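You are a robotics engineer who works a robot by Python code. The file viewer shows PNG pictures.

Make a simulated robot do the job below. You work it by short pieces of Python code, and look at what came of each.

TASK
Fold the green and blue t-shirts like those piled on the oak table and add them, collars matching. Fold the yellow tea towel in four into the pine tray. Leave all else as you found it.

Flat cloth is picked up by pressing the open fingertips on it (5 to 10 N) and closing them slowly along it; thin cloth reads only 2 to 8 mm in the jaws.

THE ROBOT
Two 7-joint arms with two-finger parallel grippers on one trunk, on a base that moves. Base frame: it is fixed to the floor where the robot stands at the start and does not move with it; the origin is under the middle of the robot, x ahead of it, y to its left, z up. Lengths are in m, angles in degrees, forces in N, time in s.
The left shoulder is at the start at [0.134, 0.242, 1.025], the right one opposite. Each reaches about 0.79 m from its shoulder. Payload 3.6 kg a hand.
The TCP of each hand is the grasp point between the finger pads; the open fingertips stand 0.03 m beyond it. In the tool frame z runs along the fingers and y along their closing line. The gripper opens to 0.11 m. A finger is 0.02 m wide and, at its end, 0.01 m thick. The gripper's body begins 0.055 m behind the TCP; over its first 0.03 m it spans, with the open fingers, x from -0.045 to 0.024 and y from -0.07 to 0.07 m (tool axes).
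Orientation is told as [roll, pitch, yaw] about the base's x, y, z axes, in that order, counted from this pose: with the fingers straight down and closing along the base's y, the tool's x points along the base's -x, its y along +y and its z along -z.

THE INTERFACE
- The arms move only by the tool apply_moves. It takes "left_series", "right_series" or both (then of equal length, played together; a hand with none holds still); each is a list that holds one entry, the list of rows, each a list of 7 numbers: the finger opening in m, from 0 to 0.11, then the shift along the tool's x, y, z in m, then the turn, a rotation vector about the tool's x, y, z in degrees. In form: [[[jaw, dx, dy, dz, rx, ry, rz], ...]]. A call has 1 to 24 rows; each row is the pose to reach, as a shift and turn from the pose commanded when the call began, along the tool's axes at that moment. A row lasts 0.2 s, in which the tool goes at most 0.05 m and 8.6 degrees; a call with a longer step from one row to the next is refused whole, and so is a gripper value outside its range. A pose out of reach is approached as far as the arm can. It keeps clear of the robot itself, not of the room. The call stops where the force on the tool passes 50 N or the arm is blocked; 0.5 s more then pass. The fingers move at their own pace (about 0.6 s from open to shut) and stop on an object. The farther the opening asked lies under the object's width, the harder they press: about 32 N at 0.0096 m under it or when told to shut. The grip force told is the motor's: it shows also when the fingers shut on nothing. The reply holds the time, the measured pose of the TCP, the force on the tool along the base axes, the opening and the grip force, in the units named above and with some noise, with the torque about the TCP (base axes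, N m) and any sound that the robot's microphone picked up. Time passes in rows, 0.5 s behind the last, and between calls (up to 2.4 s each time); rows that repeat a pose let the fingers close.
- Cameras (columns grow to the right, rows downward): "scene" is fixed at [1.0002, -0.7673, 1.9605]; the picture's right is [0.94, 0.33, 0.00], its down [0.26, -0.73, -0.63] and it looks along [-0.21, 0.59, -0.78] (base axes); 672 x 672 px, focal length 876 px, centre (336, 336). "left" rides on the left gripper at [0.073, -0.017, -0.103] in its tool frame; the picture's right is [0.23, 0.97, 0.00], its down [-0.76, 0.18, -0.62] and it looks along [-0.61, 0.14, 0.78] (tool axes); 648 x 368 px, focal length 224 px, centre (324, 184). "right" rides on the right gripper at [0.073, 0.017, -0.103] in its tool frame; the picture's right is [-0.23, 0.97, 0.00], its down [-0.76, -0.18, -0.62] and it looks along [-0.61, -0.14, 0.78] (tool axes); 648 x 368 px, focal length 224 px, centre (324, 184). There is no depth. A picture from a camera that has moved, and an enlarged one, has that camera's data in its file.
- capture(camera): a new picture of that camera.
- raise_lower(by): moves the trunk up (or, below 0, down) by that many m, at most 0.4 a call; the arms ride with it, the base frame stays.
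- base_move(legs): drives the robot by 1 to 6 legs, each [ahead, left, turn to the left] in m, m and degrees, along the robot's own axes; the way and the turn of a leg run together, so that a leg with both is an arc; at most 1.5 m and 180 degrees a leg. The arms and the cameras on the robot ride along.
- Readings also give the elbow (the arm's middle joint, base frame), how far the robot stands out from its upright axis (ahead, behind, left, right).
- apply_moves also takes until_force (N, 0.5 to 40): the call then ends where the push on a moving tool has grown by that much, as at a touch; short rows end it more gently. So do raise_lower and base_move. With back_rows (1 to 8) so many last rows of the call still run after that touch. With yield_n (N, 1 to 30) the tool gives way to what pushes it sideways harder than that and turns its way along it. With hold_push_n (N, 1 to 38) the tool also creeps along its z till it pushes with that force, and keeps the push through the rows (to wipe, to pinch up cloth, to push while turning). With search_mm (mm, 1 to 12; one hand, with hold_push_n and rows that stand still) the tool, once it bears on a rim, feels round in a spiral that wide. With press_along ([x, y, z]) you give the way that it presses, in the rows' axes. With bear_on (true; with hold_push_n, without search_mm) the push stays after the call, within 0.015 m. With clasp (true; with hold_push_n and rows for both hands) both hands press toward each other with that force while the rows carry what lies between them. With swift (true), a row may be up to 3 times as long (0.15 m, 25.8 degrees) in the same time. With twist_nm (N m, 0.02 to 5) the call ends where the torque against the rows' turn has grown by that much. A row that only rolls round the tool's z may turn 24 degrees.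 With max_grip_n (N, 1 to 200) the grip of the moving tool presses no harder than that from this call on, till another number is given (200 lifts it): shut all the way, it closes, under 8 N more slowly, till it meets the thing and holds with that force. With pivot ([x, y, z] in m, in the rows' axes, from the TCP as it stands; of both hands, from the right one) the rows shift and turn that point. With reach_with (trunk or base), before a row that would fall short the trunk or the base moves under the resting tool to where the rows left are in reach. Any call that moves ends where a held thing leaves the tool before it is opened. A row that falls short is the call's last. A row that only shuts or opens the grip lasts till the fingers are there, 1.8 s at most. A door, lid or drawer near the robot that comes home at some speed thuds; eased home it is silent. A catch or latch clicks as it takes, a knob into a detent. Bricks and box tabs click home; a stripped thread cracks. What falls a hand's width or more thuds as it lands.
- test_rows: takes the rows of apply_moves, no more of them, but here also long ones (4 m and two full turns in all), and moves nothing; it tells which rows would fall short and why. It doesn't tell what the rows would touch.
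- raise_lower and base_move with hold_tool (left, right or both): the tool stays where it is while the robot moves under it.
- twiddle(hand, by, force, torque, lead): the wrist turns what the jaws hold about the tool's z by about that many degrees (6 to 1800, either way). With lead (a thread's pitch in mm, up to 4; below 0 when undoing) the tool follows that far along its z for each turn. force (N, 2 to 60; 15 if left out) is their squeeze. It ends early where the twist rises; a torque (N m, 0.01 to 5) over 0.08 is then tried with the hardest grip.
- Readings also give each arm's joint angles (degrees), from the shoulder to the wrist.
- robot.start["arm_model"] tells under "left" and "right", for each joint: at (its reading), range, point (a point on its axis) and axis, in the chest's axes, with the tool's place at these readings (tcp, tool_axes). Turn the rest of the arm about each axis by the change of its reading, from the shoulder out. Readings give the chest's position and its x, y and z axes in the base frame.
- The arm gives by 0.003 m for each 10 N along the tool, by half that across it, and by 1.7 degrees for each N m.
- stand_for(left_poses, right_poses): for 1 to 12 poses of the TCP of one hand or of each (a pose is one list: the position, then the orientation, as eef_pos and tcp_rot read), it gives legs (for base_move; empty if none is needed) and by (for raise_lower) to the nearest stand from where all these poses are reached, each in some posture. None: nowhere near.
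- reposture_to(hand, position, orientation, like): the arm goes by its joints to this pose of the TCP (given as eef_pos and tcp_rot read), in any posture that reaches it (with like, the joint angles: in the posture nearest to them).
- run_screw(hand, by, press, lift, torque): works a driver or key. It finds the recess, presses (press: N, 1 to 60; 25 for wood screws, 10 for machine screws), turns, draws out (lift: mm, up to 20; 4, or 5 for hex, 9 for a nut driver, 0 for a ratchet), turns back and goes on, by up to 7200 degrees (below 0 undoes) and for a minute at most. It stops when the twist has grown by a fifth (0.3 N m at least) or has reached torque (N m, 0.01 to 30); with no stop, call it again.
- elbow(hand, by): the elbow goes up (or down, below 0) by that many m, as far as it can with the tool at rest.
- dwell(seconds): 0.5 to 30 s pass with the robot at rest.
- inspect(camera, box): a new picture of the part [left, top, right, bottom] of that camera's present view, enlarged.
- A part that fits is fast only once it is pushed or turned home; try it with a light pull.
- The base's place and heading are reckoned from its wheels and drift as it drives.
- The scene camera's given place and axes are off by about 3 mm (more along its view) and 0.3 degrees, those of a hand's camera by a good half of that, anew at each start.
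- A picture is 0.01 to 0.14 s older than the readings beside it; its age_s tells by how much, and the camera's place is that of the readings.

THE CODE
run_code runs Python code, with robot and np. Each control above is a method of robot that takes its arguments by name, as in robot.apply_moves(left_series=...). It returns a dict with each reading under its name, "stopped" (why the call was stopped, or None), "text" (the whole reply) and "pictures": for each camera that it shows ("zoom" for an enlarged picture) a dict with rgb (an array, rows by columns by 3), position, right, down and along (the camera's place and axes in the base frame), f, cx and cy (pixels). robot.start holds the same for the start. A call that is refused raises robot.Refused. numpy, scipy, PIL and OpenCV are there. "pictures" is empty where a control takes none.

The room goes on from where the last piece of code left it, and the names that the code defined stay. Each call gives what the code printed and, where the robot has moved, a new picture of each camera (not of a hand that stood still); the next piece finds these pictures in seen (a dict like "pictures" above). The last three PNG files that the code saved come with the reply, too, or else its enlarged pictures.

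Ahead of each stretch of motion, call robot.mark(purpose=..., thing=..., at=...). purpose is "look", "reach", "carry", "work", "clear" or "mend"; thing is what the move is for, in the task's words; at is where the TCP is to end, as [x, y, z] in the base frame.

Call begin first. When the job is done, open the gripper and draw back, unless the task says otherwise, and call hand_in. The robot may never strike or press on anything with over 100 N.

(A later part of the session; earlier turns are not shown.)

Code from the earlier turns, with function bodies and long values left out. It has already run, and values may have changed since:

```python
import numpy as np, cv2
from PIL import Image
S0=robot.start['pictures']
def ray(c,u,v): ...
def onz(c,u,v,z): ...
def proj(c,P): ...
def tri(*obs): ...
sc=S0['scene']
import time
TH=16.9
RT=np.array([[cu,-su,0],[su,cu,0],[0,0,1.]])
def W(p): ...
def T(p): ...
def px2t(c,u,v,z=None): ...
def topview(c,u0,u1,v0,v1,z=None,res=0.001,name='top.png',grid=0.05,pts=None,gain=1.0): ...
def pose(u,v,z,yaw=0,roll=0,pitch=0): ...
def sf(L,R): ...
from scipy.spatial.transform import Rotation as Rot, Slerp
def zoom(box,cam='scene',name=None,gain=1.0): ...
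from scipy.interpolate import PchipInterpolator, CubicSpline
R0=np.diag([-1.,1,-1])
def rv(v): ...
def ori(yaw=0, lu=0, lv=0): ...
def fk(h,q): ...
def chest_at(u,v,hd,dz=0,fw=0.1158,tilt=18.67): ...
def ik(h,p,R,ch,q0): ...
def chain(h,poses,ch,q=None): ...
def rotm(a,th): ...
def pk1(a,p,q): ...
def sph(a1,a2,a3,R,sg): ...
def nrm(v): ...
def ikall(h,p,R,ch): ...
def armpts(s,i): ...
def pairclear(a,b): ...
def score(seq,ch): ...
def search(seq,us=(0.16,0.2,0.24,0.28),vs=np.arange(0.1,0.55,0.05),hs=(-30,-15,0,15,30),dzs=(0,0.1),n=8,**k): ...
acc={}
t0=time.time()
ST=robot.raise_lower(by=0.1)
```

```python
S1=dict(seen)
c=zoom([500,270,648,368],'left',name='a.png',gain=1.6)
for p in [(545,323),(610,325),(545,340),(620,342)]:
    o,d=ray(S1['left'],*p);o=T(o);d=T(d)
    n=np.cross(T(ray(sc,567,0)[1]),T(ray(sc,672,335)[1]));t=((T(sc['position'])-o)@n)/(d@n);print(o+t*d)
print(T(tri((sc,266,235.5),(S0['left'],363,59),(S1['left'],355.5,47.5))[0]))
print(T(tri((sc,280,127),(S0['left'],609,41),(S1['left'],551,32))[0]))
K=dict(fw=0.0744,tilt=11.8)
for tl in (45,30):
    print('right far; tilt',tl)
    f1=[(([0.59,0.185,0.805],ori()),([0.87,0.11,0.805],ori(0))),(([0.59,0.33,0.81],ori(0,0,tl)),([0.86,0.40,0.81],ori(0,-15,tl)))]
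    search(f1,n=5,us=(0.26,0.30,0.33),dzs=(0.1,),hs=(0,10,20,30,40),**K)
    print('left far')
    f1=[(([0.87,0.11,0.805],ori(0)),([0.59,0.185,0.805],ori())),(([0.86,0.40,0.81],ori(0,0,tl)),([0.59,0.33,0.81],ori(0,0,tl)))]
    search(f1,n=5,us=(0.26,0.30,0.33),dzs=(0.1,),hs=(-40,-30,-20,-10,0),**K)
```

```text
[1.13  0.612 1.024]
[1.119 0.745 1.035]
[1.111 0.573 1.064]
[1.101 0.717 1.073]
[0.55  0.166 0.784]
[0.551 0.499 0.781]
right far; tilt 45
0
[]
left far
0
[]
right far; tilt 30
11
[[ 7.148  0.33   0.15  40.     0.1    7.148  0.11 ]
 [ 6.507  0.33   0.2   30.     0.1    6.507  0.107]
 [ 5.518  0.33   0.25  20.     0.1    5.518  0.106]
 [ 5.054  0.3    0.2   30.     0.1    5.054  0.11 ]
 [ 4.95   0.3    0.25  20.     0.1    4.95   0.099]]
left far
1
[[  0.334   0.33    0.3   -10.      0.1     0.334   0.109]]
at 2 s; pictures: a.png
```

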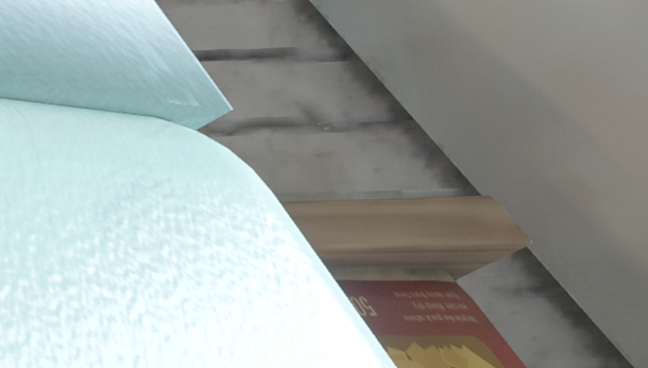

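```python
def vline(o1,o2):
    a,d=ray(*o1);b,e=ray(*o2);t=np.linalg.solve(np.c_[d[:2],-e[:2]],(b-a)[:2]);return T(a+d*t[0])
print('wall/cabinet corner',vline((sc,576,51),(c,480,195)),vline((sc,547,170),(c,310,0)))
print('cabinet front',vline((sc,344,50),(S1['left'],630,75)))
JAW={'left':0.11,'right':0.11}
HS=('left','right')
def cur(h):
    return T(ST[h+'_eef_pos']),RT.T@Rot.from_euler('xyz',ST[h+'_tcp_rot'],degrees=True).as_matrix()@R0
def chest(): return T(ST['chest position']),RT.T@np.array(ST['chest axes']).T
def basepose():
    b=ST['robot x, y, heading'];p=T([b[0],b[1],0]);return np.array([p[0],p[1],b[2]-TH])
def show():
    for h in HS:
        p,R=cur(h);up=-R[:,2]
        print(h,p,'yaw %.0f lean %.0f %.0f'%(np.degrees(np.arctan2(-R[0,1],R[1,1])),*np.degrees(np.arcsin(up[:2]))),'jaw',ST[h+'_grip_width'],'gf',ST[h+'_gripper_force'],'F',T(ST[h+'_contact_force']).round(1),'q',np.round(ST[h+'_joint angles']),'el',T(ST[h+'_elbow']))
    cp,cR=chest();print('t',ST['clock'],'base',basepose(),'chest',cp,'hd %.1f'%np.degrees(np.arctan2(-cR[0,1],cR[1,1])),'stopped:',ST['stopped'])
def extra(r):
    for l in r['text'].split('\n'):
        if not l.startswith(('clock','left_eef','right_eef','left_tcp','right_tcp','left_contact','right_contact','left_mom','right_mom','left_grip','right_grip','left_joint','right_joint','left_elb','right_elb','trunk travel','robot x','stands out','chest ')): print('  >',l)
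def torow(h,p,R,j):
    p0,Rc=cur(h)
    return [float(np.clip(j,0,0.11))]+list(Rc.T@(np.array(p)-p0))+list(np.degrees(Rot.from_matrix(Rc.T@R).as_rotvec()))
def plan(left=None,right=None,v=0.2,w=40,ease=1.5):
    ways={h:x for h,x in zip(HS,(left,right)) if x};D={}
    for h,x in ways.items():
        p,R=cur(h);P=[p];Rs=[R];J=[JAW[h]]
        for q in x:
            P.append(P[-1] if q[0] is None else np.array(q[0],float));Rs.append(Rs[-1] if len(q)<2 or q[1] is None else q[1]);J.append(J[-1] if len(q)<3 or q[2] is None else q[2])
        D[h]=(np.array(P),Rot.from_matrix(np.array(Rs)),np.array(J))
    def dur(P,Rr): return np.maximum(np.linalg.norm(np.diff(P,axis=0),axis=1)/v,np.degrees((Rr[:-1].inv()*Rr[1:]).magnitude())/w)
    s=np.r_[0,np.cumsum(np.maximum(np.max([dur(d[0],d[1]) for d in D.values()],0),0.05))]
    F={h:(PchipInterpolator(s,d[0]),Slerp(s,d[1]),d[2]) for h,d in D.items()}
    ss=np.linspace(0,s[-1],400)
    tt=np.r_[0,np.cumsum(np.maximum(np.max([dur(f[0](ss),f[1](ss)) for f in F.values()],0),1e-5))]
    n=1
    while True:
        k=np.arange(n)+0.5;wt=np.minimum(1,(np.minimum(k,n-k)+0.25)/(ease+0.25))
        if wt.sum()*0.2>=tt[-1]: break
        n+=1
    sk=np.clip(np.interp(np.cumsum(wt)/wt.sum()*tt[-1],tt,ss),0,s[-1])
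    return {h:[(f[0](x),f[1](x).as_matrix(),np.interp(x,s,f[2])) for x in sk] for h,f in F.items()}
def play(tr,**kw):
    global ST
    n=len(next(iter(tr.values())));nc=int(np.ceil(n/24));per=int(np.ceil(n/nc))
    for i in range(0,n,per):
        a={h+'_series':[[torow(h,*x) for x in t[i:i+per]]] for h,t in tr.items()}
        ST=robot.apply_moves(**a,**kw);extra(ST)
        bad=False
        for h,t in tr.items():
            x=t[i:i+per][-1];JAW[h]=x[2];e=np.linalg.norm(cur(h)[0]-x[0])
            if e>0.008 and 'hold_push_n' not in kw: print('OFF',h,round(e,3));bad=True
        if ST['stopped'] or bad: print('STOP',ST['stopped']);return False
    return True
def go(left=None,right=None,v=0.2,w=40,ease=1.5,**kw): return play(plan(left,right,v,w,ease),**kw)
def test(left=None,right=None):
    a={}
    for h,x in zip(HS,(left,right)):
        if x:
            p,R=cur(h);rows=[]
            for q in x:
                p=p if q[0] is None else q[0];R=R if len(q)<2 or q[1] is None else q[1]
                rows.append(torow(h,p,R,JAW[h] if len(q)<3 or q[2] is None else q[2]))
            a[h+'_series']=[rows]
    r=robot.test_rows(**a);print('TEST',r['text']);return r
def leg(u,v,hd):
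    b=basepose();d=rv([0,0,-b[2]])[:2,:2]@(np.array([u,v])-b[:2]);th=np.radians(hd-b[2])
    if abs(th)>1e-3: d=np.linalg.solve(np.array([[np.sin(th),np.cos(th)-1],[1-np.cos(th),np.sin(th)]])/th,d)
    return [float(d[0]),float(d[1]),float(np.degrees(th))]
def drive(u,v,hd,**kw):
    global ST
    ST=robot.base_move(legs=[leg(u,v,hd)],**kw);extra(ST);return not ST['stopped']
def mark(purpose,thing,at): robot.mark(purpose=purpose,thing=thing,at=[float(x) for x in W(at)])
print(leg(0.3,0.17,30))
topview(S1['scene'],0.5,1.1,0.03,0.66,z=0.783,res=0.0008);
```

```text
wall/cabinet corner [1.235 0.85  0.757] [1.234 0.851 0.389]
cabinet front [0.677 0.873 0.731]
[0.3268087704902282, 0.1442183240581619, 46.7]
at 2 s; pictures: top.png
```

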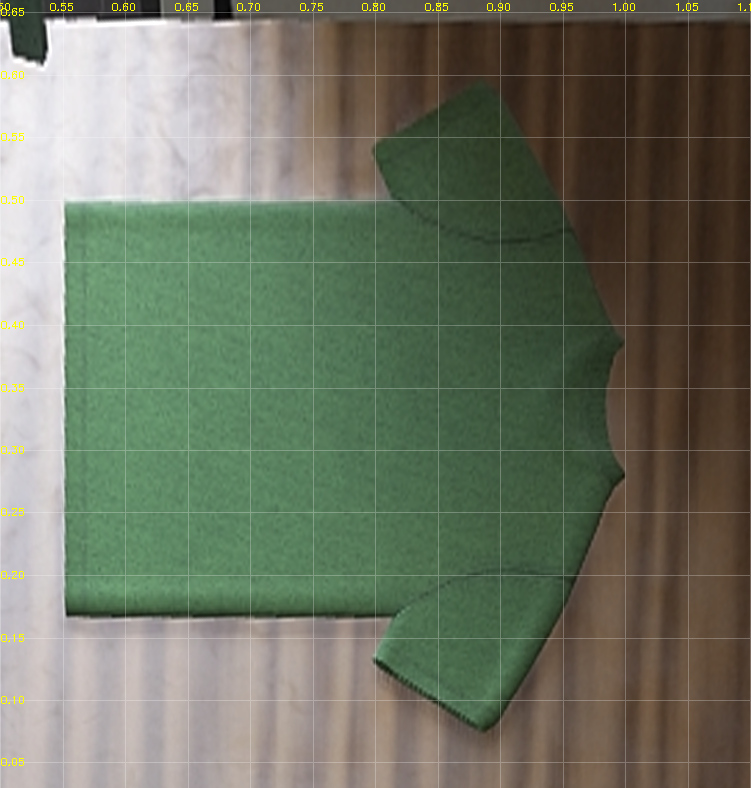

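```python
mark('reach','green t-shirt',[0.585,0.19,0.85])
drive(0.29,0.16,30);show()
test(left=[([0.585,0.195,0.86],ori()),([0.585,0.195,0.805],),([0.585,0.24,0.86],ori(0,0,20)),([0.585,0.32,0.82],ori(0,0,35))],
     right=[([0.875,0.115,0.86],ori()),([0.875,0.115,0.805],),([0.875,0.24,0.93],ori(0,0,20)),([0.875,0.40,0.82],ori(0,-10,35))]);
```

```text
left [0.591 0.652 1.14 ] yaw 30 lean -0 0 jaw 0.1099 gf 0.1 F [ 0.   0.  -0.1] q [ 142.   46. -110.   92.  160. -122.   86.] el [0.308 0.691 1.272]
right [0.698 0.224 1.078] yaw 30 lean -0 0 jaw 0.1099 gf 0.1 F [ 0.1 -0.1 -0.1] q [ 125.   43.  -87.  124. -105.  118. -137.] el [ 0.784 -0.049  1.227]
t 6.9 base [ 0.291  0.163 30.2  ] chest [0.354 0.202 1.13 ] hd 30.2 stopped: None
TEST left hand would fall short: row 1, 2, 3 (row 1: the arm would meet the robot's body; short by 0.113 m and 6.0 degrees; another posture of the arm reaches the last pose; with reach_with the robot looks for a place from which the rows are in reach)
right hand would fall short: row 4 (row 4: the arm is stretched; short by 0.035 m and 3.0 degrees; the last pose is in reach with the trunk moved by -0.15 m; with reach_with the robot looks for a place from which the rows are in reach)
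at 7 s; pictures: scene, right, left
```

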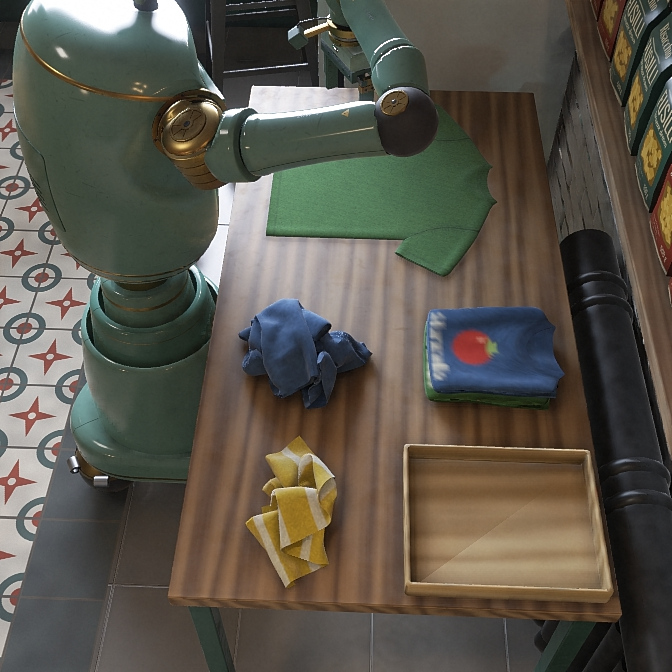

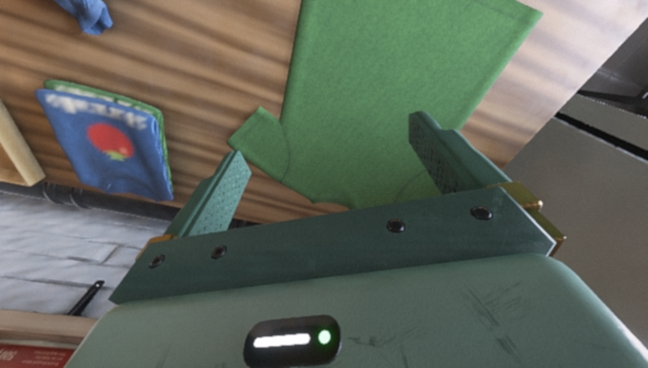

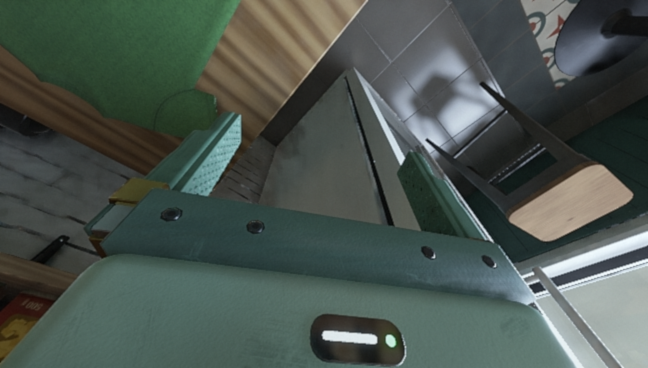

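```python
S2=dict(seen)
for yaw in (0,-90,-180):
    for u in (0.585,0.63):
        print(yaw,u)
        test(left=[([0.62,0.45,0.9],ori(yaw/2)),([u,0.3,0.84],ori(yaw)),([u,0.25,0.84],ori(yaw)),([u,0.195,0.83],),([u,0.195,0.805],)],
         right=[([0.875,0.115,0.9],ori()),([0.875,0.115,0.86],),([0.875,0.115,0.86],),([0.875,0.115,0.83],),([0.875,0.115,0.805],)]);
topview(S2['right'],0.5,1.15,-0.25,0.66,z=0.783,res=0.001);
```

```text
0 0.585
TEST left hand would fall short: row 3, 4, 5 (row 3: the arm would meet the robot's body; short by 0.016 m and 0.0 degrees; the last pose is in reach with the trunk moved by 0.05 m; with reach_with the robot looks for a place from which the rows are in reach)
0 0.63
TEST every row is in reach
-90 0.585
TEST every row is in reach
-90 0.63
TEST every row is in reach
-180 0.585
TEST left hand would fall short: row 2, 3, 4, 5 (row 2: joint 2, 7 at its end (1 is at the shoulder); short by 0.038 m and 60.0 degrees; another posture of the arm reaches the last pose; with reach_with the robot looks for a place from which the rows are in reach)
-180 0.63
TEST left hand would fall short: row 2, 3, 4, 5 (row 2: joint 2, 7 at its end (1 is at the shoulder); short by 0.034 m and 55.0 degrees; another posture of the arm reaches the last pose; with reach_with the robot looks for a place from which the rows are in reach)
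at 7 s; pictures: scene, top.png
```

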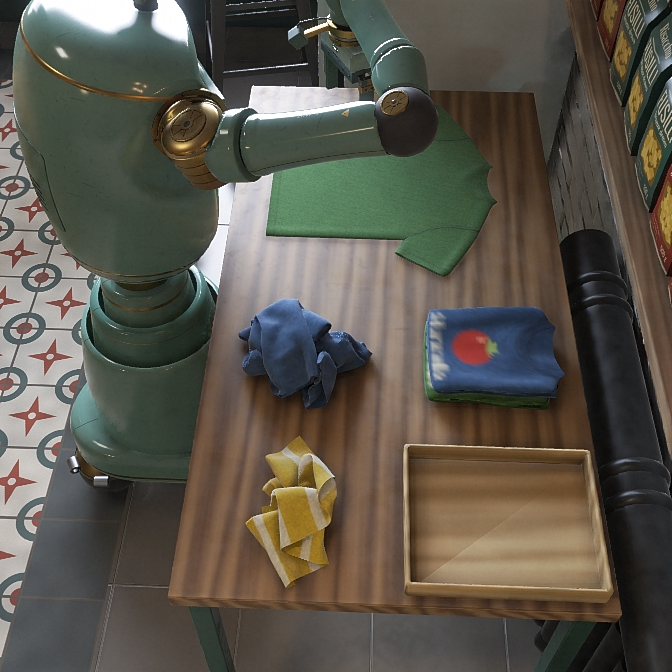

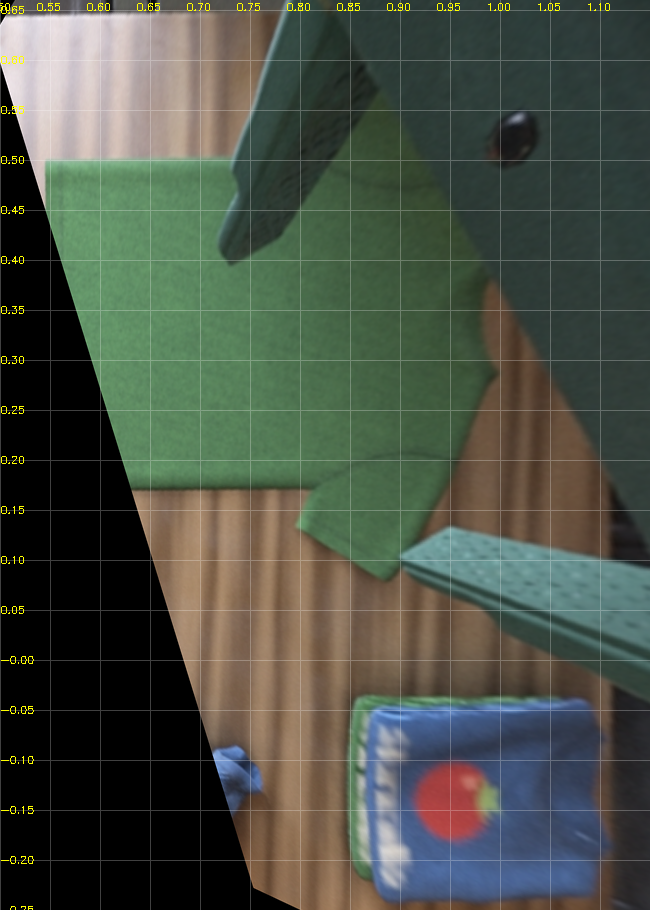

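```python
P,e=tri((sc,472,347),(S2['right'],108,139));print('tomato',T(P),e)
for u in (0.60,0.61,0.62):
    Lw=[([0.62,0.42,0.93],ori(10),0.07),([u,0.215,0.86],ori(0),0.04),([u,0.195,0.83],)]
    Rw=[([0.84,0.12,0.95],ori(10),0.07),([0.878,0.113,0.87],ori(0),0.04),([0.878,0.113,0.83],)]
    r=test(Lw,Rw)
    if 'every row' in r['text']: break
mark('reach','green t-shirt',Rw[-1][0])
go(Lw,Rw);show()
```

```text
tomato [ 0.923 -0.115  0.817] [array([-0.6,  0.4]), array([0.2, 0.7])]
TEST left hand would fall short: row 2 (row 2: the arm would meet the robot's body; short by 0.019 m and 1.0 degrees; another posture of the arm reaches the last pose; with reach_with the robot looks for a place from which the rows are in reach)
TEST every row is in reach
  > left joints allow a turn about the tool's z of: [310.0, -70.0]
  > right joints allow a turn about the tool's z of: [330.0, -40.0]
left [0.61  0.195 0.83 ] yaw -0 lean -0 -0 jaw 0.0396 gf 0.0 F [0. 0. 0.] q [ 103.  -18. -110.   98.  112.  -82.  109.] el [0.56  0.46  1.124]
right [0.878 0.113 0.831] yaw 0 lean 0 0 jaw 0.0396 gf 0.0 F [-0.1 -0.1  0.1] q [  96.   63. -102.  104. -123.   88. -133.] el [ 0.769 -0.142  1.103]
t 11.5 base [ 0.291  0.163 30.2  ] chest [0.354 0.201 1.13 ] hd 30.2 stopped: None
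at 12 s; pictures: scene, right, left
```

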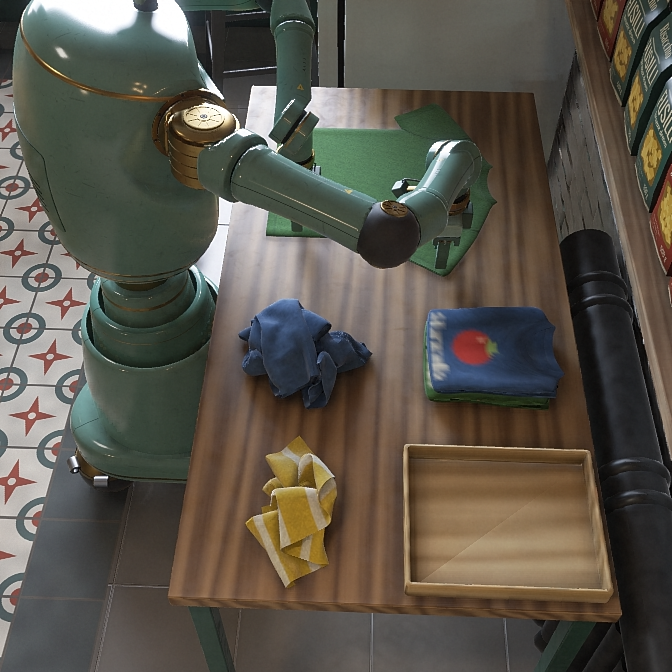

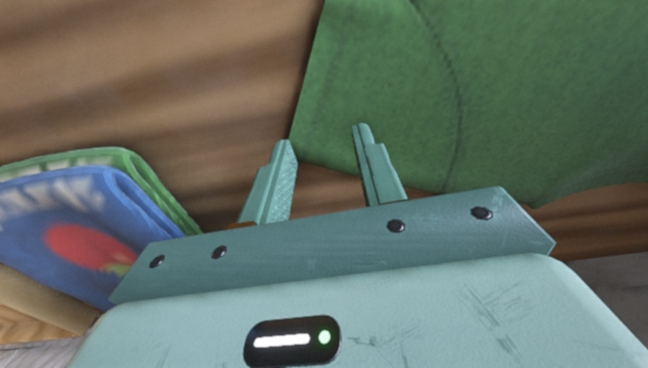

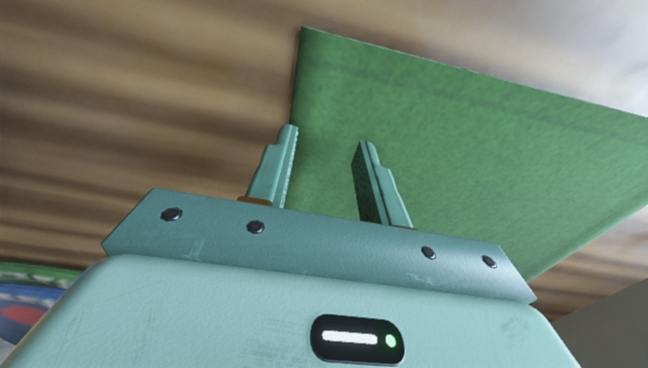

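```python
def foot(hs=HS,z=0.783,name='foot.png',r=0.07,pics=None):
    ims=[]
    for h in hs:
        p,R=cur(h);j=ST[h+'_grip_width'];c=robot.capture(camera=h)['pictures'][h] if pics is None else pics[h]
        p0=p+R[:,2]*(z-p[2])/R[2,2];res=r/250
        im=topview(c,p0[0]-r,p0[0]+r-1e-6,p0[1]-r+1e-6,p0[1]+r,z=z,res=res,name=None,grid=0.02)
        for s in (1,-1):
            Q=np.array([p0+R@np.array([x,s*y,0]) for x,y in [(-.01,j/2),(.01,j/2),(.01,j/2+.01),(-.01,j/2+.01)]])
            cv2.polylines(im,[np.c_[(Q[:,0]-p0[0]+r)/res,(p0[1]+r-Q[:,1])/res].astype(np.int32)],True,(255,0,0),1)
        ims.append(im)
    Image.fromarray(np.hstack(ims)).save(name)
foot(pics=seen)
print(T(tri((sc,266,235.5),(seen['left'],301,27))[0]),T(tri((sc,445,276),(seen['right'],292,160))[0]))
```

```text
[0.551 0.168 0.783] [0.892 0.082 0.779]
at 12 s; pictures: foot.png
```

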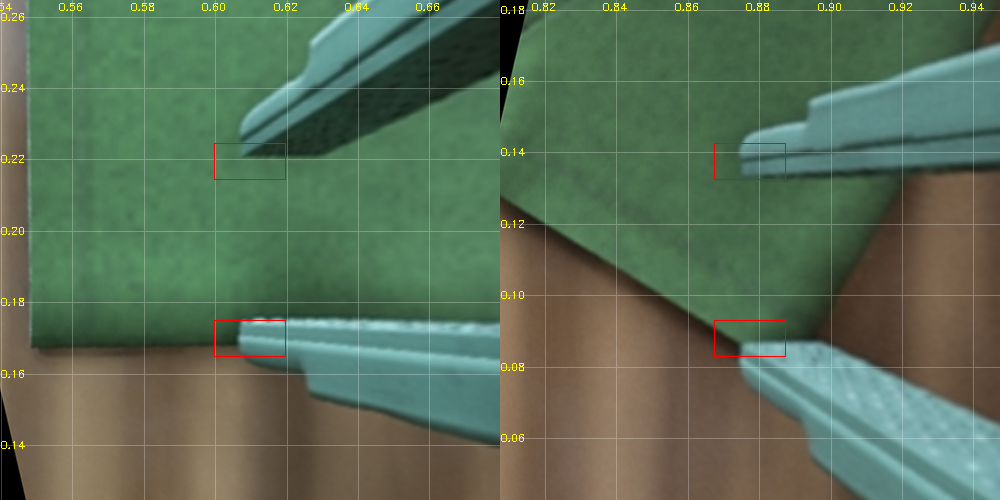

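```python
def pinch(hs=HS,f=7,wait=5,step=0.005,shift=None,**kw):
    global ST
    n=int(np.ceil(max(JAW[h] for h in hs)/step));a={}
    for h in hs:
        sh=np.zeros(3) if not shift or h not in shift else cur(h)[1].T@np.array(shift[h],float)
        rows=[[JAW[h],0,0,0,0,0,0]]*wait
        for i in range(1,n+1):
            j=JAW[h]*(1-i/n);rows.append([j if j>0.0121 else 0.0,*(sh*i/n),0,0,0])
        rows+= [rows[-1]]*1
        a[h+'_series']=[rows];JAW[h]=0.0
    ST=robot.apply_moves(**a,hold_push_n=f,**kw);extra(ST);show()
mark('reach','green t-shirt',[0.882,0.113,0.807])
go([([0.61,0.197,0.817],)],[([0.882,0.113,0.817],)],v=0.06);show()
pinch()
```

```text
> left joints allow a turn about the tool's z of: [290.0, -70.0]
  > right joints allow a turn about the tool's z of: [330.0, -40.0]
left [0.61  0.197 0.817] yaw -0 lean -0 -0 jaw 0.0396 gf 0.0 F [-0.3 -0.1  0.1] q [ 102.  -18. -112.   97.  110.  -81.  109.] el [0.559 0.461 1.116]
right [0.882 0.113 0.817] yaw 0 lean 0 0 jaw 0.0396 gf 0.0 F [ 0.5 -0.1  0.1] q [  94.   62. -102.  102. -123.   86. -133.] el [ 0.77  -0.138  1.098]
t 12.6 base [ 0.291  0.163 30.2  ] chest [0.354 0.201 1.13 ] hd 30.2 stopped: None
  > left_mean force: [0.05, 0.32, 6.63]
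  > right_mean force: [0.0, -0.09, 6.62]
  > left joints allow a turn about the tool's z of: [290.0, -70.0]
  > right joints allow a turn about the tool's z of: [330.0, -40.0]
left [0.61  0.197 0.814] yaw -0 lean -0 -0 jaw 0.0031 gf 31.9 F [0.  0.7 7.5] q [ 101.  -18. -112.   97.  110.  -81.  108.] el [0.56  0.46  1.114]
right [0.882 0.113 0.812] yaw 0 lean 0 -0 jaw 0.0036 gf 32.2 F [ 0.3 -0.5  5.6] q [  93.   62. -102.  102. -123.   85. -133.] el [ 0.77  -0.138  1.095]
t 21.5 base [ 0.291  0.163 30.2  ] chest [0.353 0.202 1.13 ] hd 30.2 stopped: None
at 22 s; pictures: scene, right, left
```

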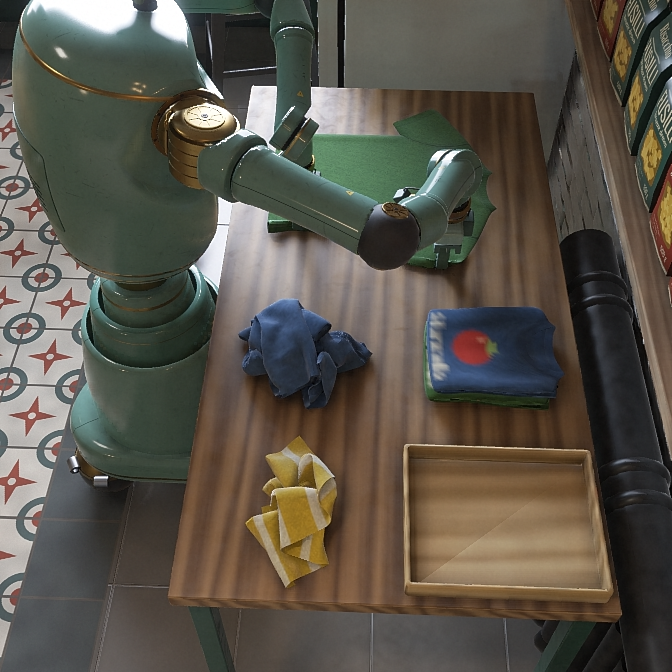

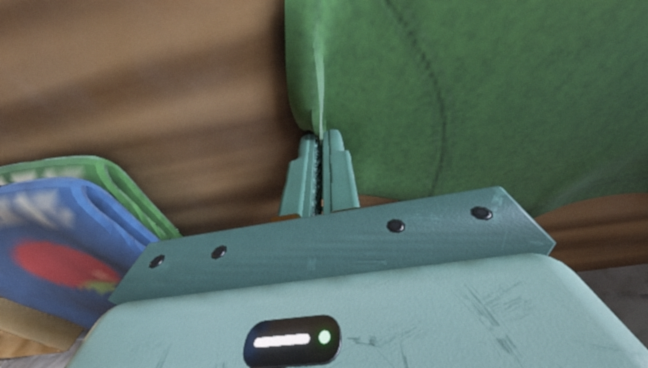

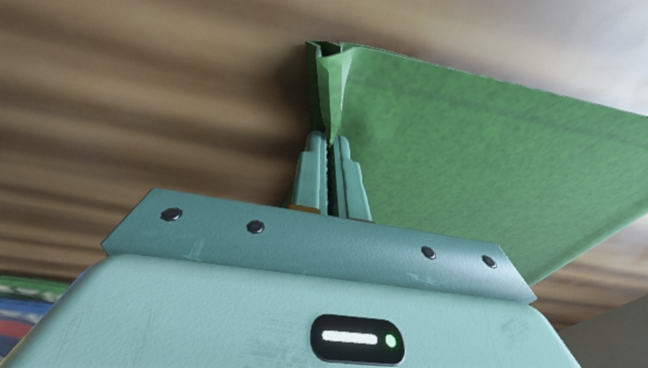

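```python
ZT=0.781
def tip(p,R,j=None): return (np.array(p,float)-0.03*R[:,2],R,j)
def tipnow(h): p,R=cur(h);return p+0.03*R[:,2]
def look(u0,u1,v0,v1,z=None,res=None,name='top.png',raw=None,gain=1.15,grid=0.05):
    z=ZT+0.004 if z is None else z
    q=proj(sc,W([[u,v,z] for u in (u0,u1) for v in (v0,v1)]));m=(q.min(0)+q.max(0))/2;s=min(336,(q.max(0)-q.min(0)).max()/2+3)
    m=np.clip(m,s,672-s)
    c=zoom([m[0]-s,m[1]-s,m[0]+s,m[1]+s],name=raw,gain=gain)
    topview(c,u0,u1,v0,v1,z=z,res=res or max(u1-u0,v1-v0)/800,name=name,gain=gain,grid=grid);return c
look(0.5,1.1,0.03,0.63)
Lw=[tip([0.61,0.205,0.805],ori(0,0,10)),tip([0.61,0.225,0.822],ori(0,0,25)),tip([0.61,0.243,0.815],ori(0,0,38)),tip([0.61,0.25,0.802],ori(0,0,45))]
Rw=[tip([0.882,0.15,0.845],ori(0,0,10)),tip([0.882,0.225,0.875],ori(0,0,22)),tip([0.882,0.29,0.85],ori(0,0,34)),tip([0.882,0.325,0.805],ori(0,0,42))]
test(Lw,Rw);
```

```text
TEST right hand would fall short: row 4 (row 4: joint 7 at its end (1 is at the shoulder); short by 0.031 m and 4.0 degrees; the last pose is in reach with the trunk moved by -0.15 m; with reach_with the robot looks for a place from which the rows are in reach)
at 22 s; pictures: scene, top.png
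```

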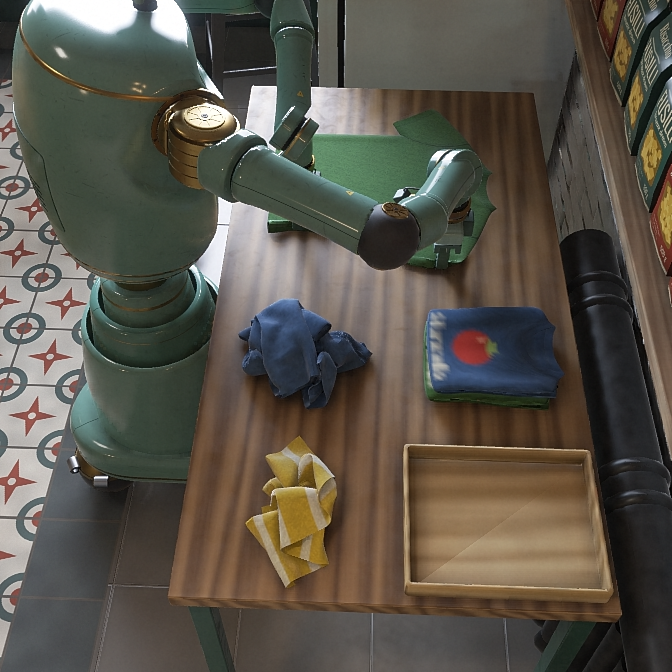

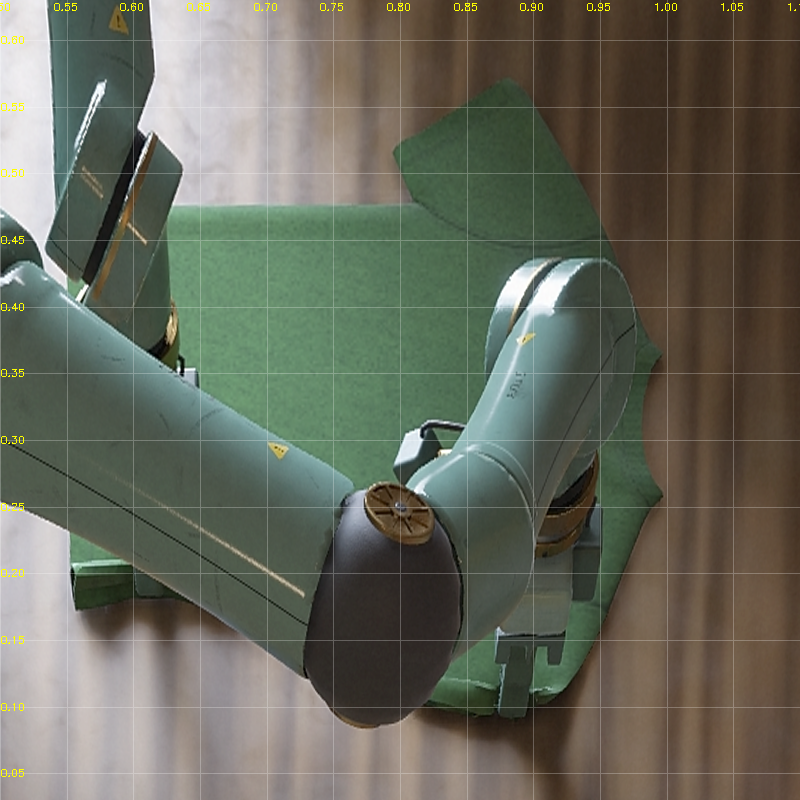

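```python
Lw=[tip([0.61,0.205,0.805],ori(0,0,10)),tip([0.61,0.222,0.822],ori(0,0,25)),tip([0.61,0.24,0.817],ori(0,0,38)),tip([0.61,0.247,0.805],ori(0,0,45))]
Rw=[tip([0.882,0.15,0.845],ori(0,-4,10)),tip([0.882,0.22,0.872],ori(0,-9,20)),tip([0.882,0.28,0.85],ori(0,-14,30)),tip([0.882,0.313,0.808],ori(0,-18,38))]
r=test(Lw,Rw)
if 'every row' in r['text']:
    mark('work','green t-shirt',Rw[-1][0]);go(Lw,Rw,v=0.1,w=25);show()
```

```text
TEST every row is in reach
  > left joints allow a turn about the tool's z of: [240.0, -160.0]
  > right joints allow a turn about the tool's z of: [320.0, -30.0]
left [0.61  0.268 0.824] yaw 0 lean -0 45 jaw 0.0031 gf 32.1 F [ 0.3 -0.2  0.1] q [ 78.  22. -96. 109. 108. -55.  61.] el [0.441 0.634 1.001]
right [0.873 0.331 0.827] yaw -7 lean -17 37 jaw 0.0034 gf 32.1 F [ 0.1 -0.2  0.1] q [  98.   -4. -124.   48. -134.  120. -139.] el [0.736 0.195 1.091]
t 25.5 base [ 0.291  0.163 30.2  ] chest [0.354 0.202 1.13 ] hd 30.2 stopped: None
at 26 s; pictures: scene, right, left
```

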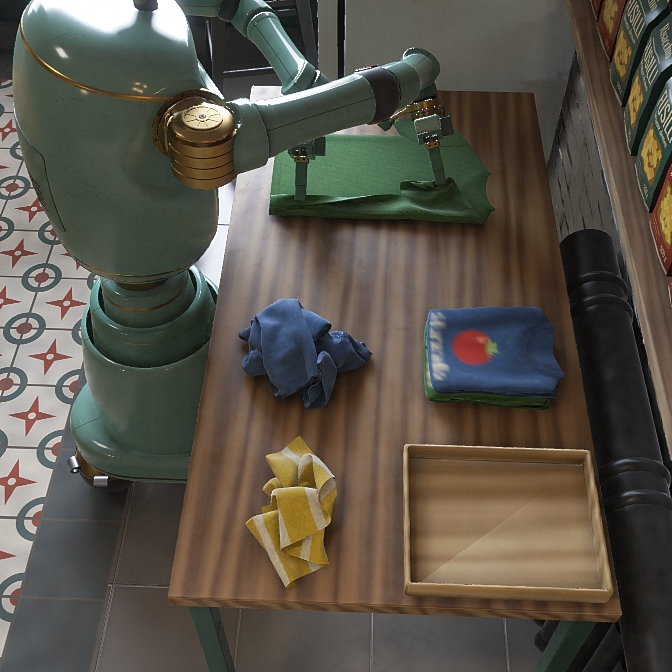

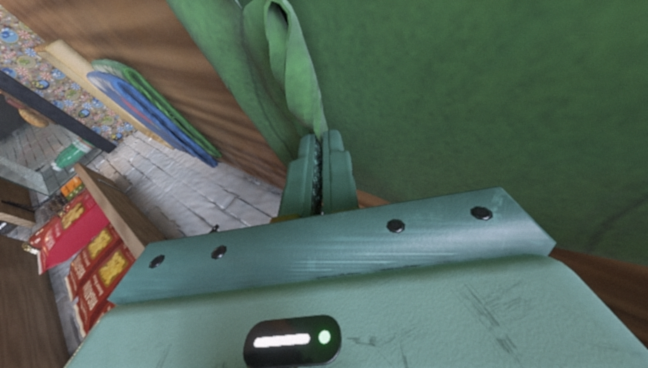

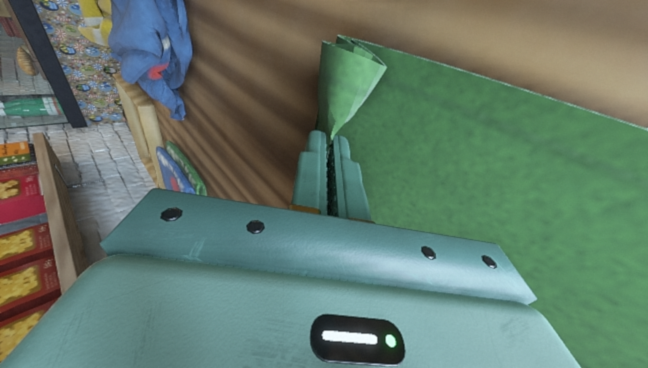

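```python
look(0.53,1.03,0.15,0.5,raw='a.png');
c=zoom([260,10,420,160],'left',name='b.png')
```

```text
at 26 s; pictures: a.png, top.png, b.png
```

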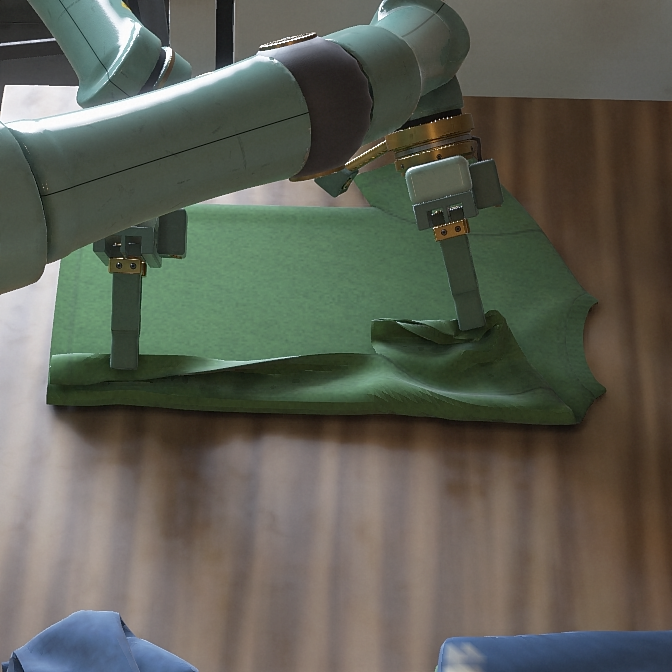

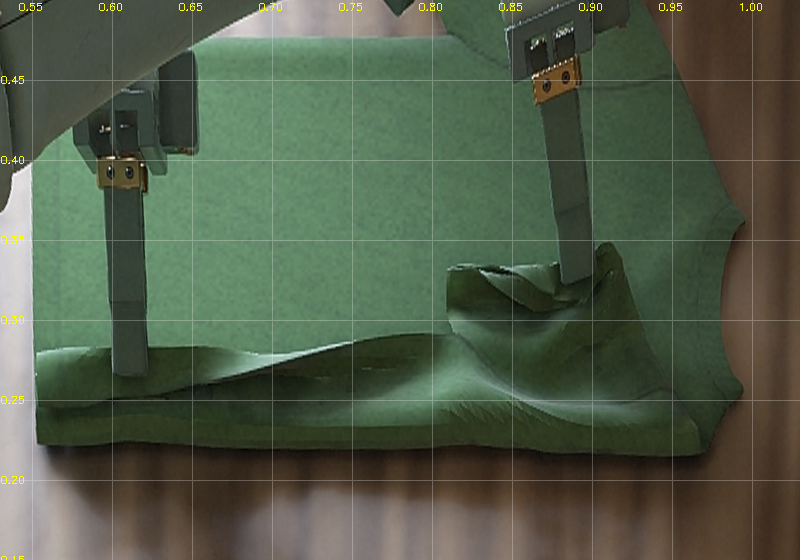

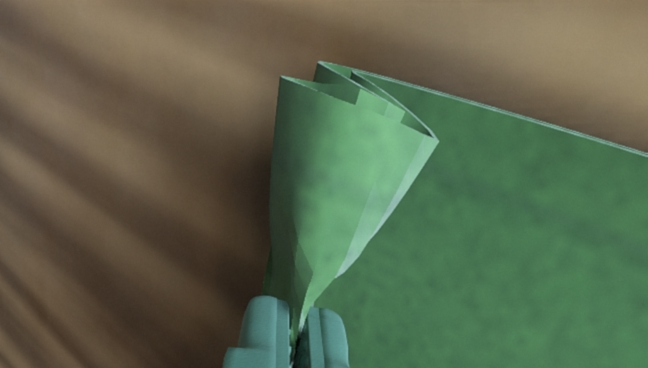

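```python
RL=cur('left')[1];RR=cur('right')[1]
Lw=[tip([0.61,0.252,0.811],RL,0.025),tip([0.61,0.285,0.83],RL,0.03),tip([0.61,0.33,0.87],ori(0,0,25),0.03)]
Rw=[tip([0.882,0.318,0.813],RR,0.025),tip([0.877,0.345,0.835],RR,0.03),tip([0.86,0.37,0.88],ori(0,-10,20),0.03)]
r=test(Lw,Rw)
mark('clear','green t-shirt',Rw[-1][0])
tr=plan(Lw,Rw,v=0.08,w=30)
tr={h:[(*cur(h),0.02)]+[(p,R,max(j,0.025)) for p,R,j in t] for h,t in tr.items()}
play(tr);show()
look(0.53,1.03,0.15,0.5,raw='a.png');
```

```text
TEST every row is in reach
  > left joints allow a turn about the tool's z of: [290.0, -150.0]
  > right joints allow a turn about the tool's z of: [320.0, -40.0]
left [0.61  0.343 0.897] yaw 0 lean 0 25 jaw 0.0302 gf 0.0 F [-0.  -0.1 -0.2] q [ 99.  25. -98. 116. 117. -72.  77.] el [0.45  0.661 1.11 ]
right [0.856 0.38  0.907] yaw -2 lean -10 20 jaw 0.0288 gf 0.0 F [ 0.3 -0.1  0.1] q [ 106.    3. -109.   57. -128.  118. -137.] el [0.755 0.171 1.14 ]
t 28.4 base [ 0.291  0.163 30.2  ] chest [0.354 0.202 1.13 ] hd 30.2 stopped: None
at 28 s; pictures: scene, right, left, a.png, top.png
```

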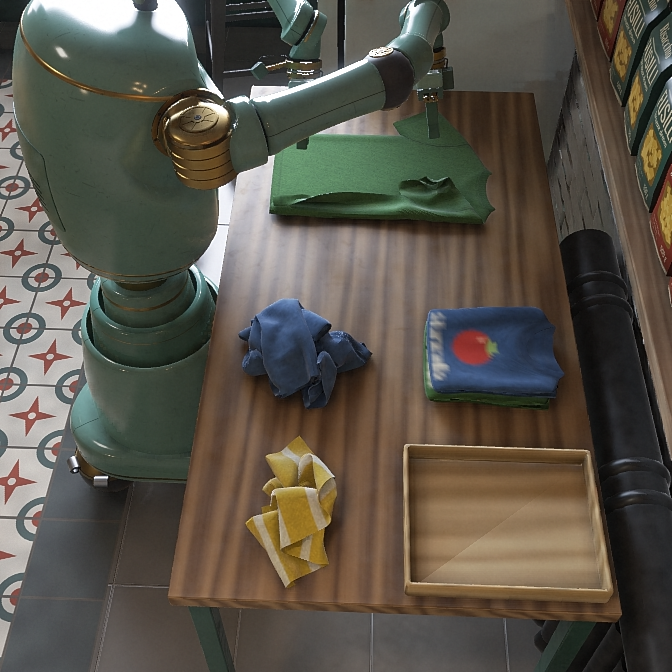

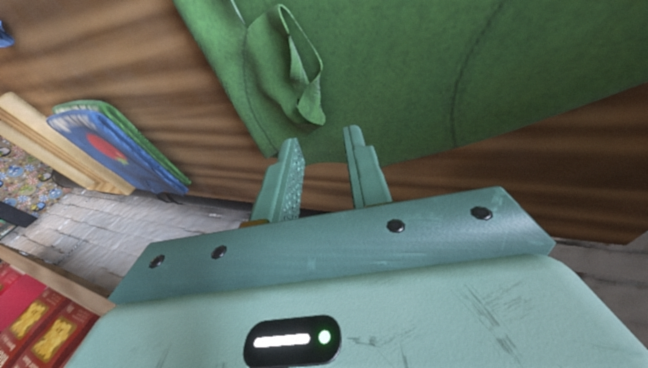

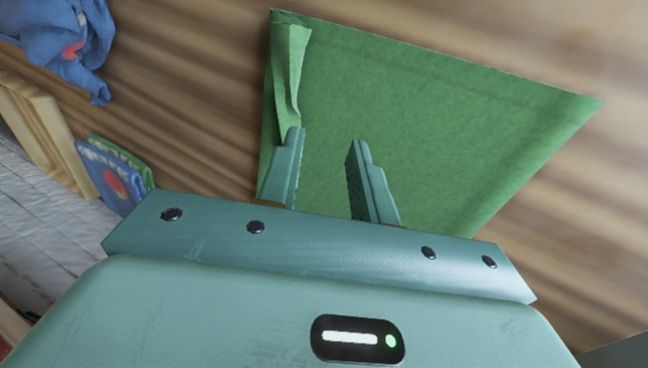

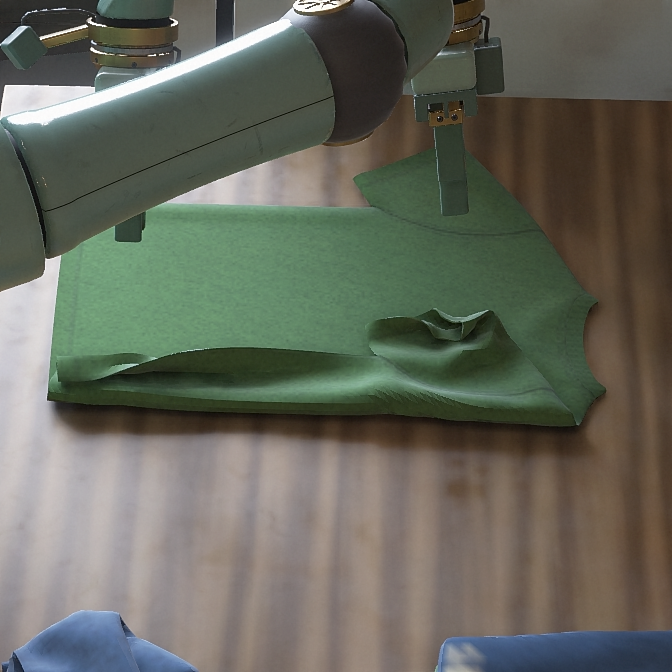

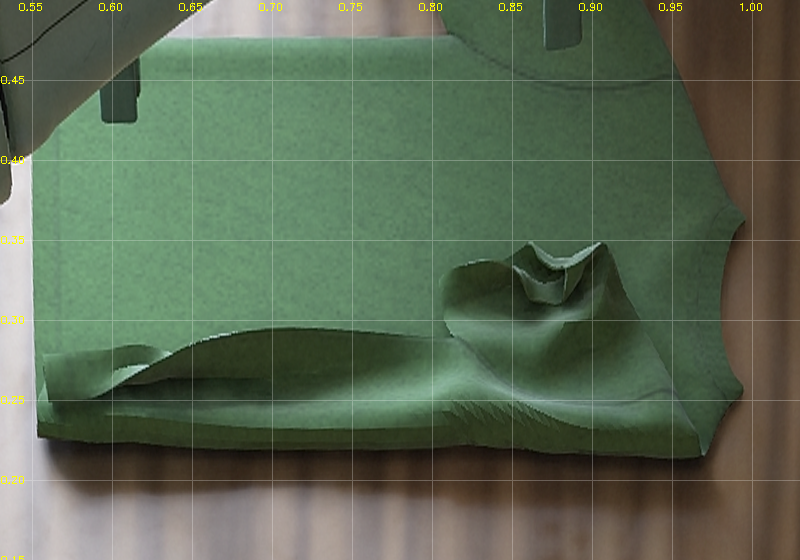

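```python
cl=zoom([230,0,370,80],'left',name='a.png')
cs=zoom([262,165,342,245],name='b.png',gain=1.4)
cr=zoom([190,0,420,135],'right',name='c.png',gain=1.3)
```

```text
at 28 s; pictures: a.png, b.png, c.png
```

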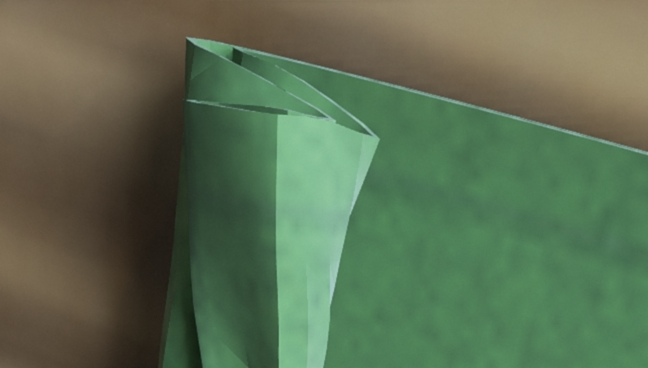

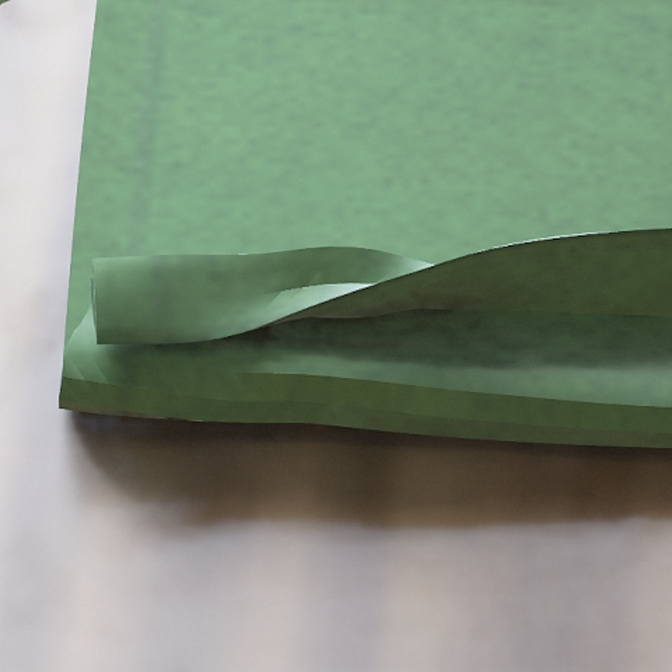

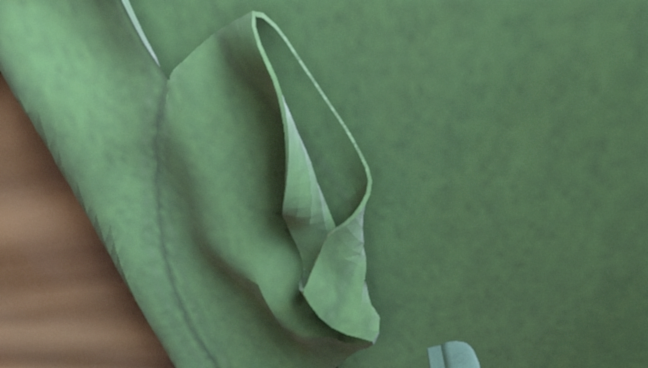

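```python
def tt(*o):
    P,e=tri(*o);print(T(P),np.array(e).ravel());return T(P)
tt((cl,187,101),(cs,97,343));tt((cl,379,139),(cs,93,258));tt((cl,187,38),(cs,60,408));tt((cl,187,38),(cs,62,376))
c2=zoom([390,160,470,240],name='a.png',gain=1.5)
```

```text
[0.56  0.232 0.801] [ 0.2 14.2 -9.5  0.9]
[0.556 0.269 0.794] [-0.7 10.3 -6.8  0.7]
[0.552 0.222 0.789] [  0.3  14.9 -10.    0.5]
[0.552 0.227 0.795] [  0.3  17.9 -11.7   0.6]
at 28 s; pictures: a.png
```

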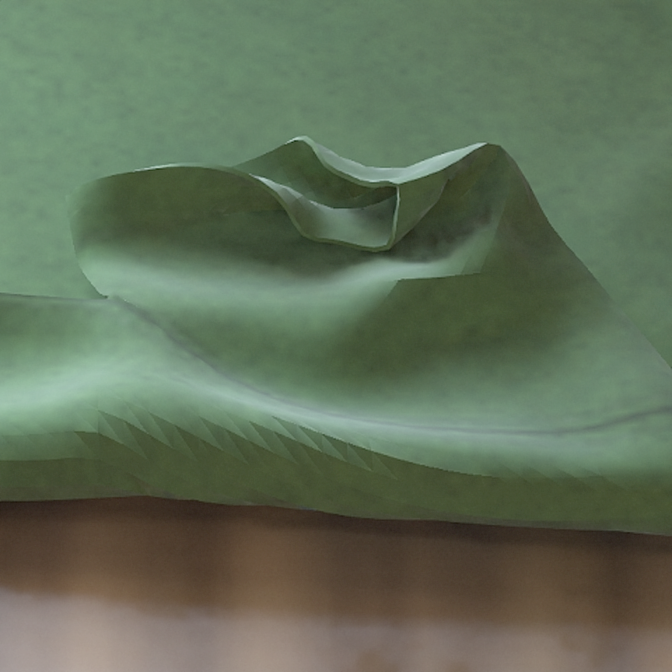

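```python
RL=ori(0,0,10);RR=ori(0,-15,5)
Lw=[tip([0.665,0.245,0.84],RL,0.0),tip([0.665,0.237,0.799],RL)]
Rw=[tip([0.875,0.272,0.845],RR,0.0),tip([0.875,0.265,0.801],RR)]
L2=[tip([0.625,0.253,0.796],RL),tip([0.59,0.275,0.794],RL),tip([0.58,0.315,0.793],RL),tip([0.59,0.36,0.84],ori())]
R2=[tip([0.878,0.30,0.798],RR),tip([0.88,0.34,0.796],RR),tip([0.88,0.385,0.795],RR),tip([0.865,0.41,0.84],RR)]
r=test(Lw+L2,Rw+R2)
if 'every row' in r['text']:
    mark('work','green t-shirt',R2[-2][0]);go(Lw,Rw,v=0.15);go(L2,R2,v=0.07);show()
    look(0.53,1.03,0.15,0.5,raw='a.png');
```

```text
TEST every row is in reach
  > left joints allow a turn about the tool's z of: [270.0, -110.0]
  > right joints allow a turn about the tool's z of: [300.0, -70.0]
  > left joints allow a turn about the tool's z of: [300.0, -130.0]
  > right joints allow a turn about the tool's z of: [300.0, -50.0]
left [0.589 0.36  0.871] yaw -0 lean -0 0 jaw 0.0 gf 22.5 F [-0.1 -0.5  0.4] q [ 113.   12. -113.  120.  112.  -78.   98.] el [0.495 0.607 1.176]
right [0.857 0.413 0.87 ] yaw -1 lean -15 5 jaw 0.0 gf 24.8 F [ 0.1 -0.  -0.1] q [ 100.    8. -101.   66. -134.  100. -120.] el [0.77  0.147 1.108]
t 34.1 base [ 0.291  0.163 30.2  ] chest [0.354 0.202 1.129] hd 30.2 stopped: None
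at 34 s; pictures: scene, right, left, a.png, top.png
```

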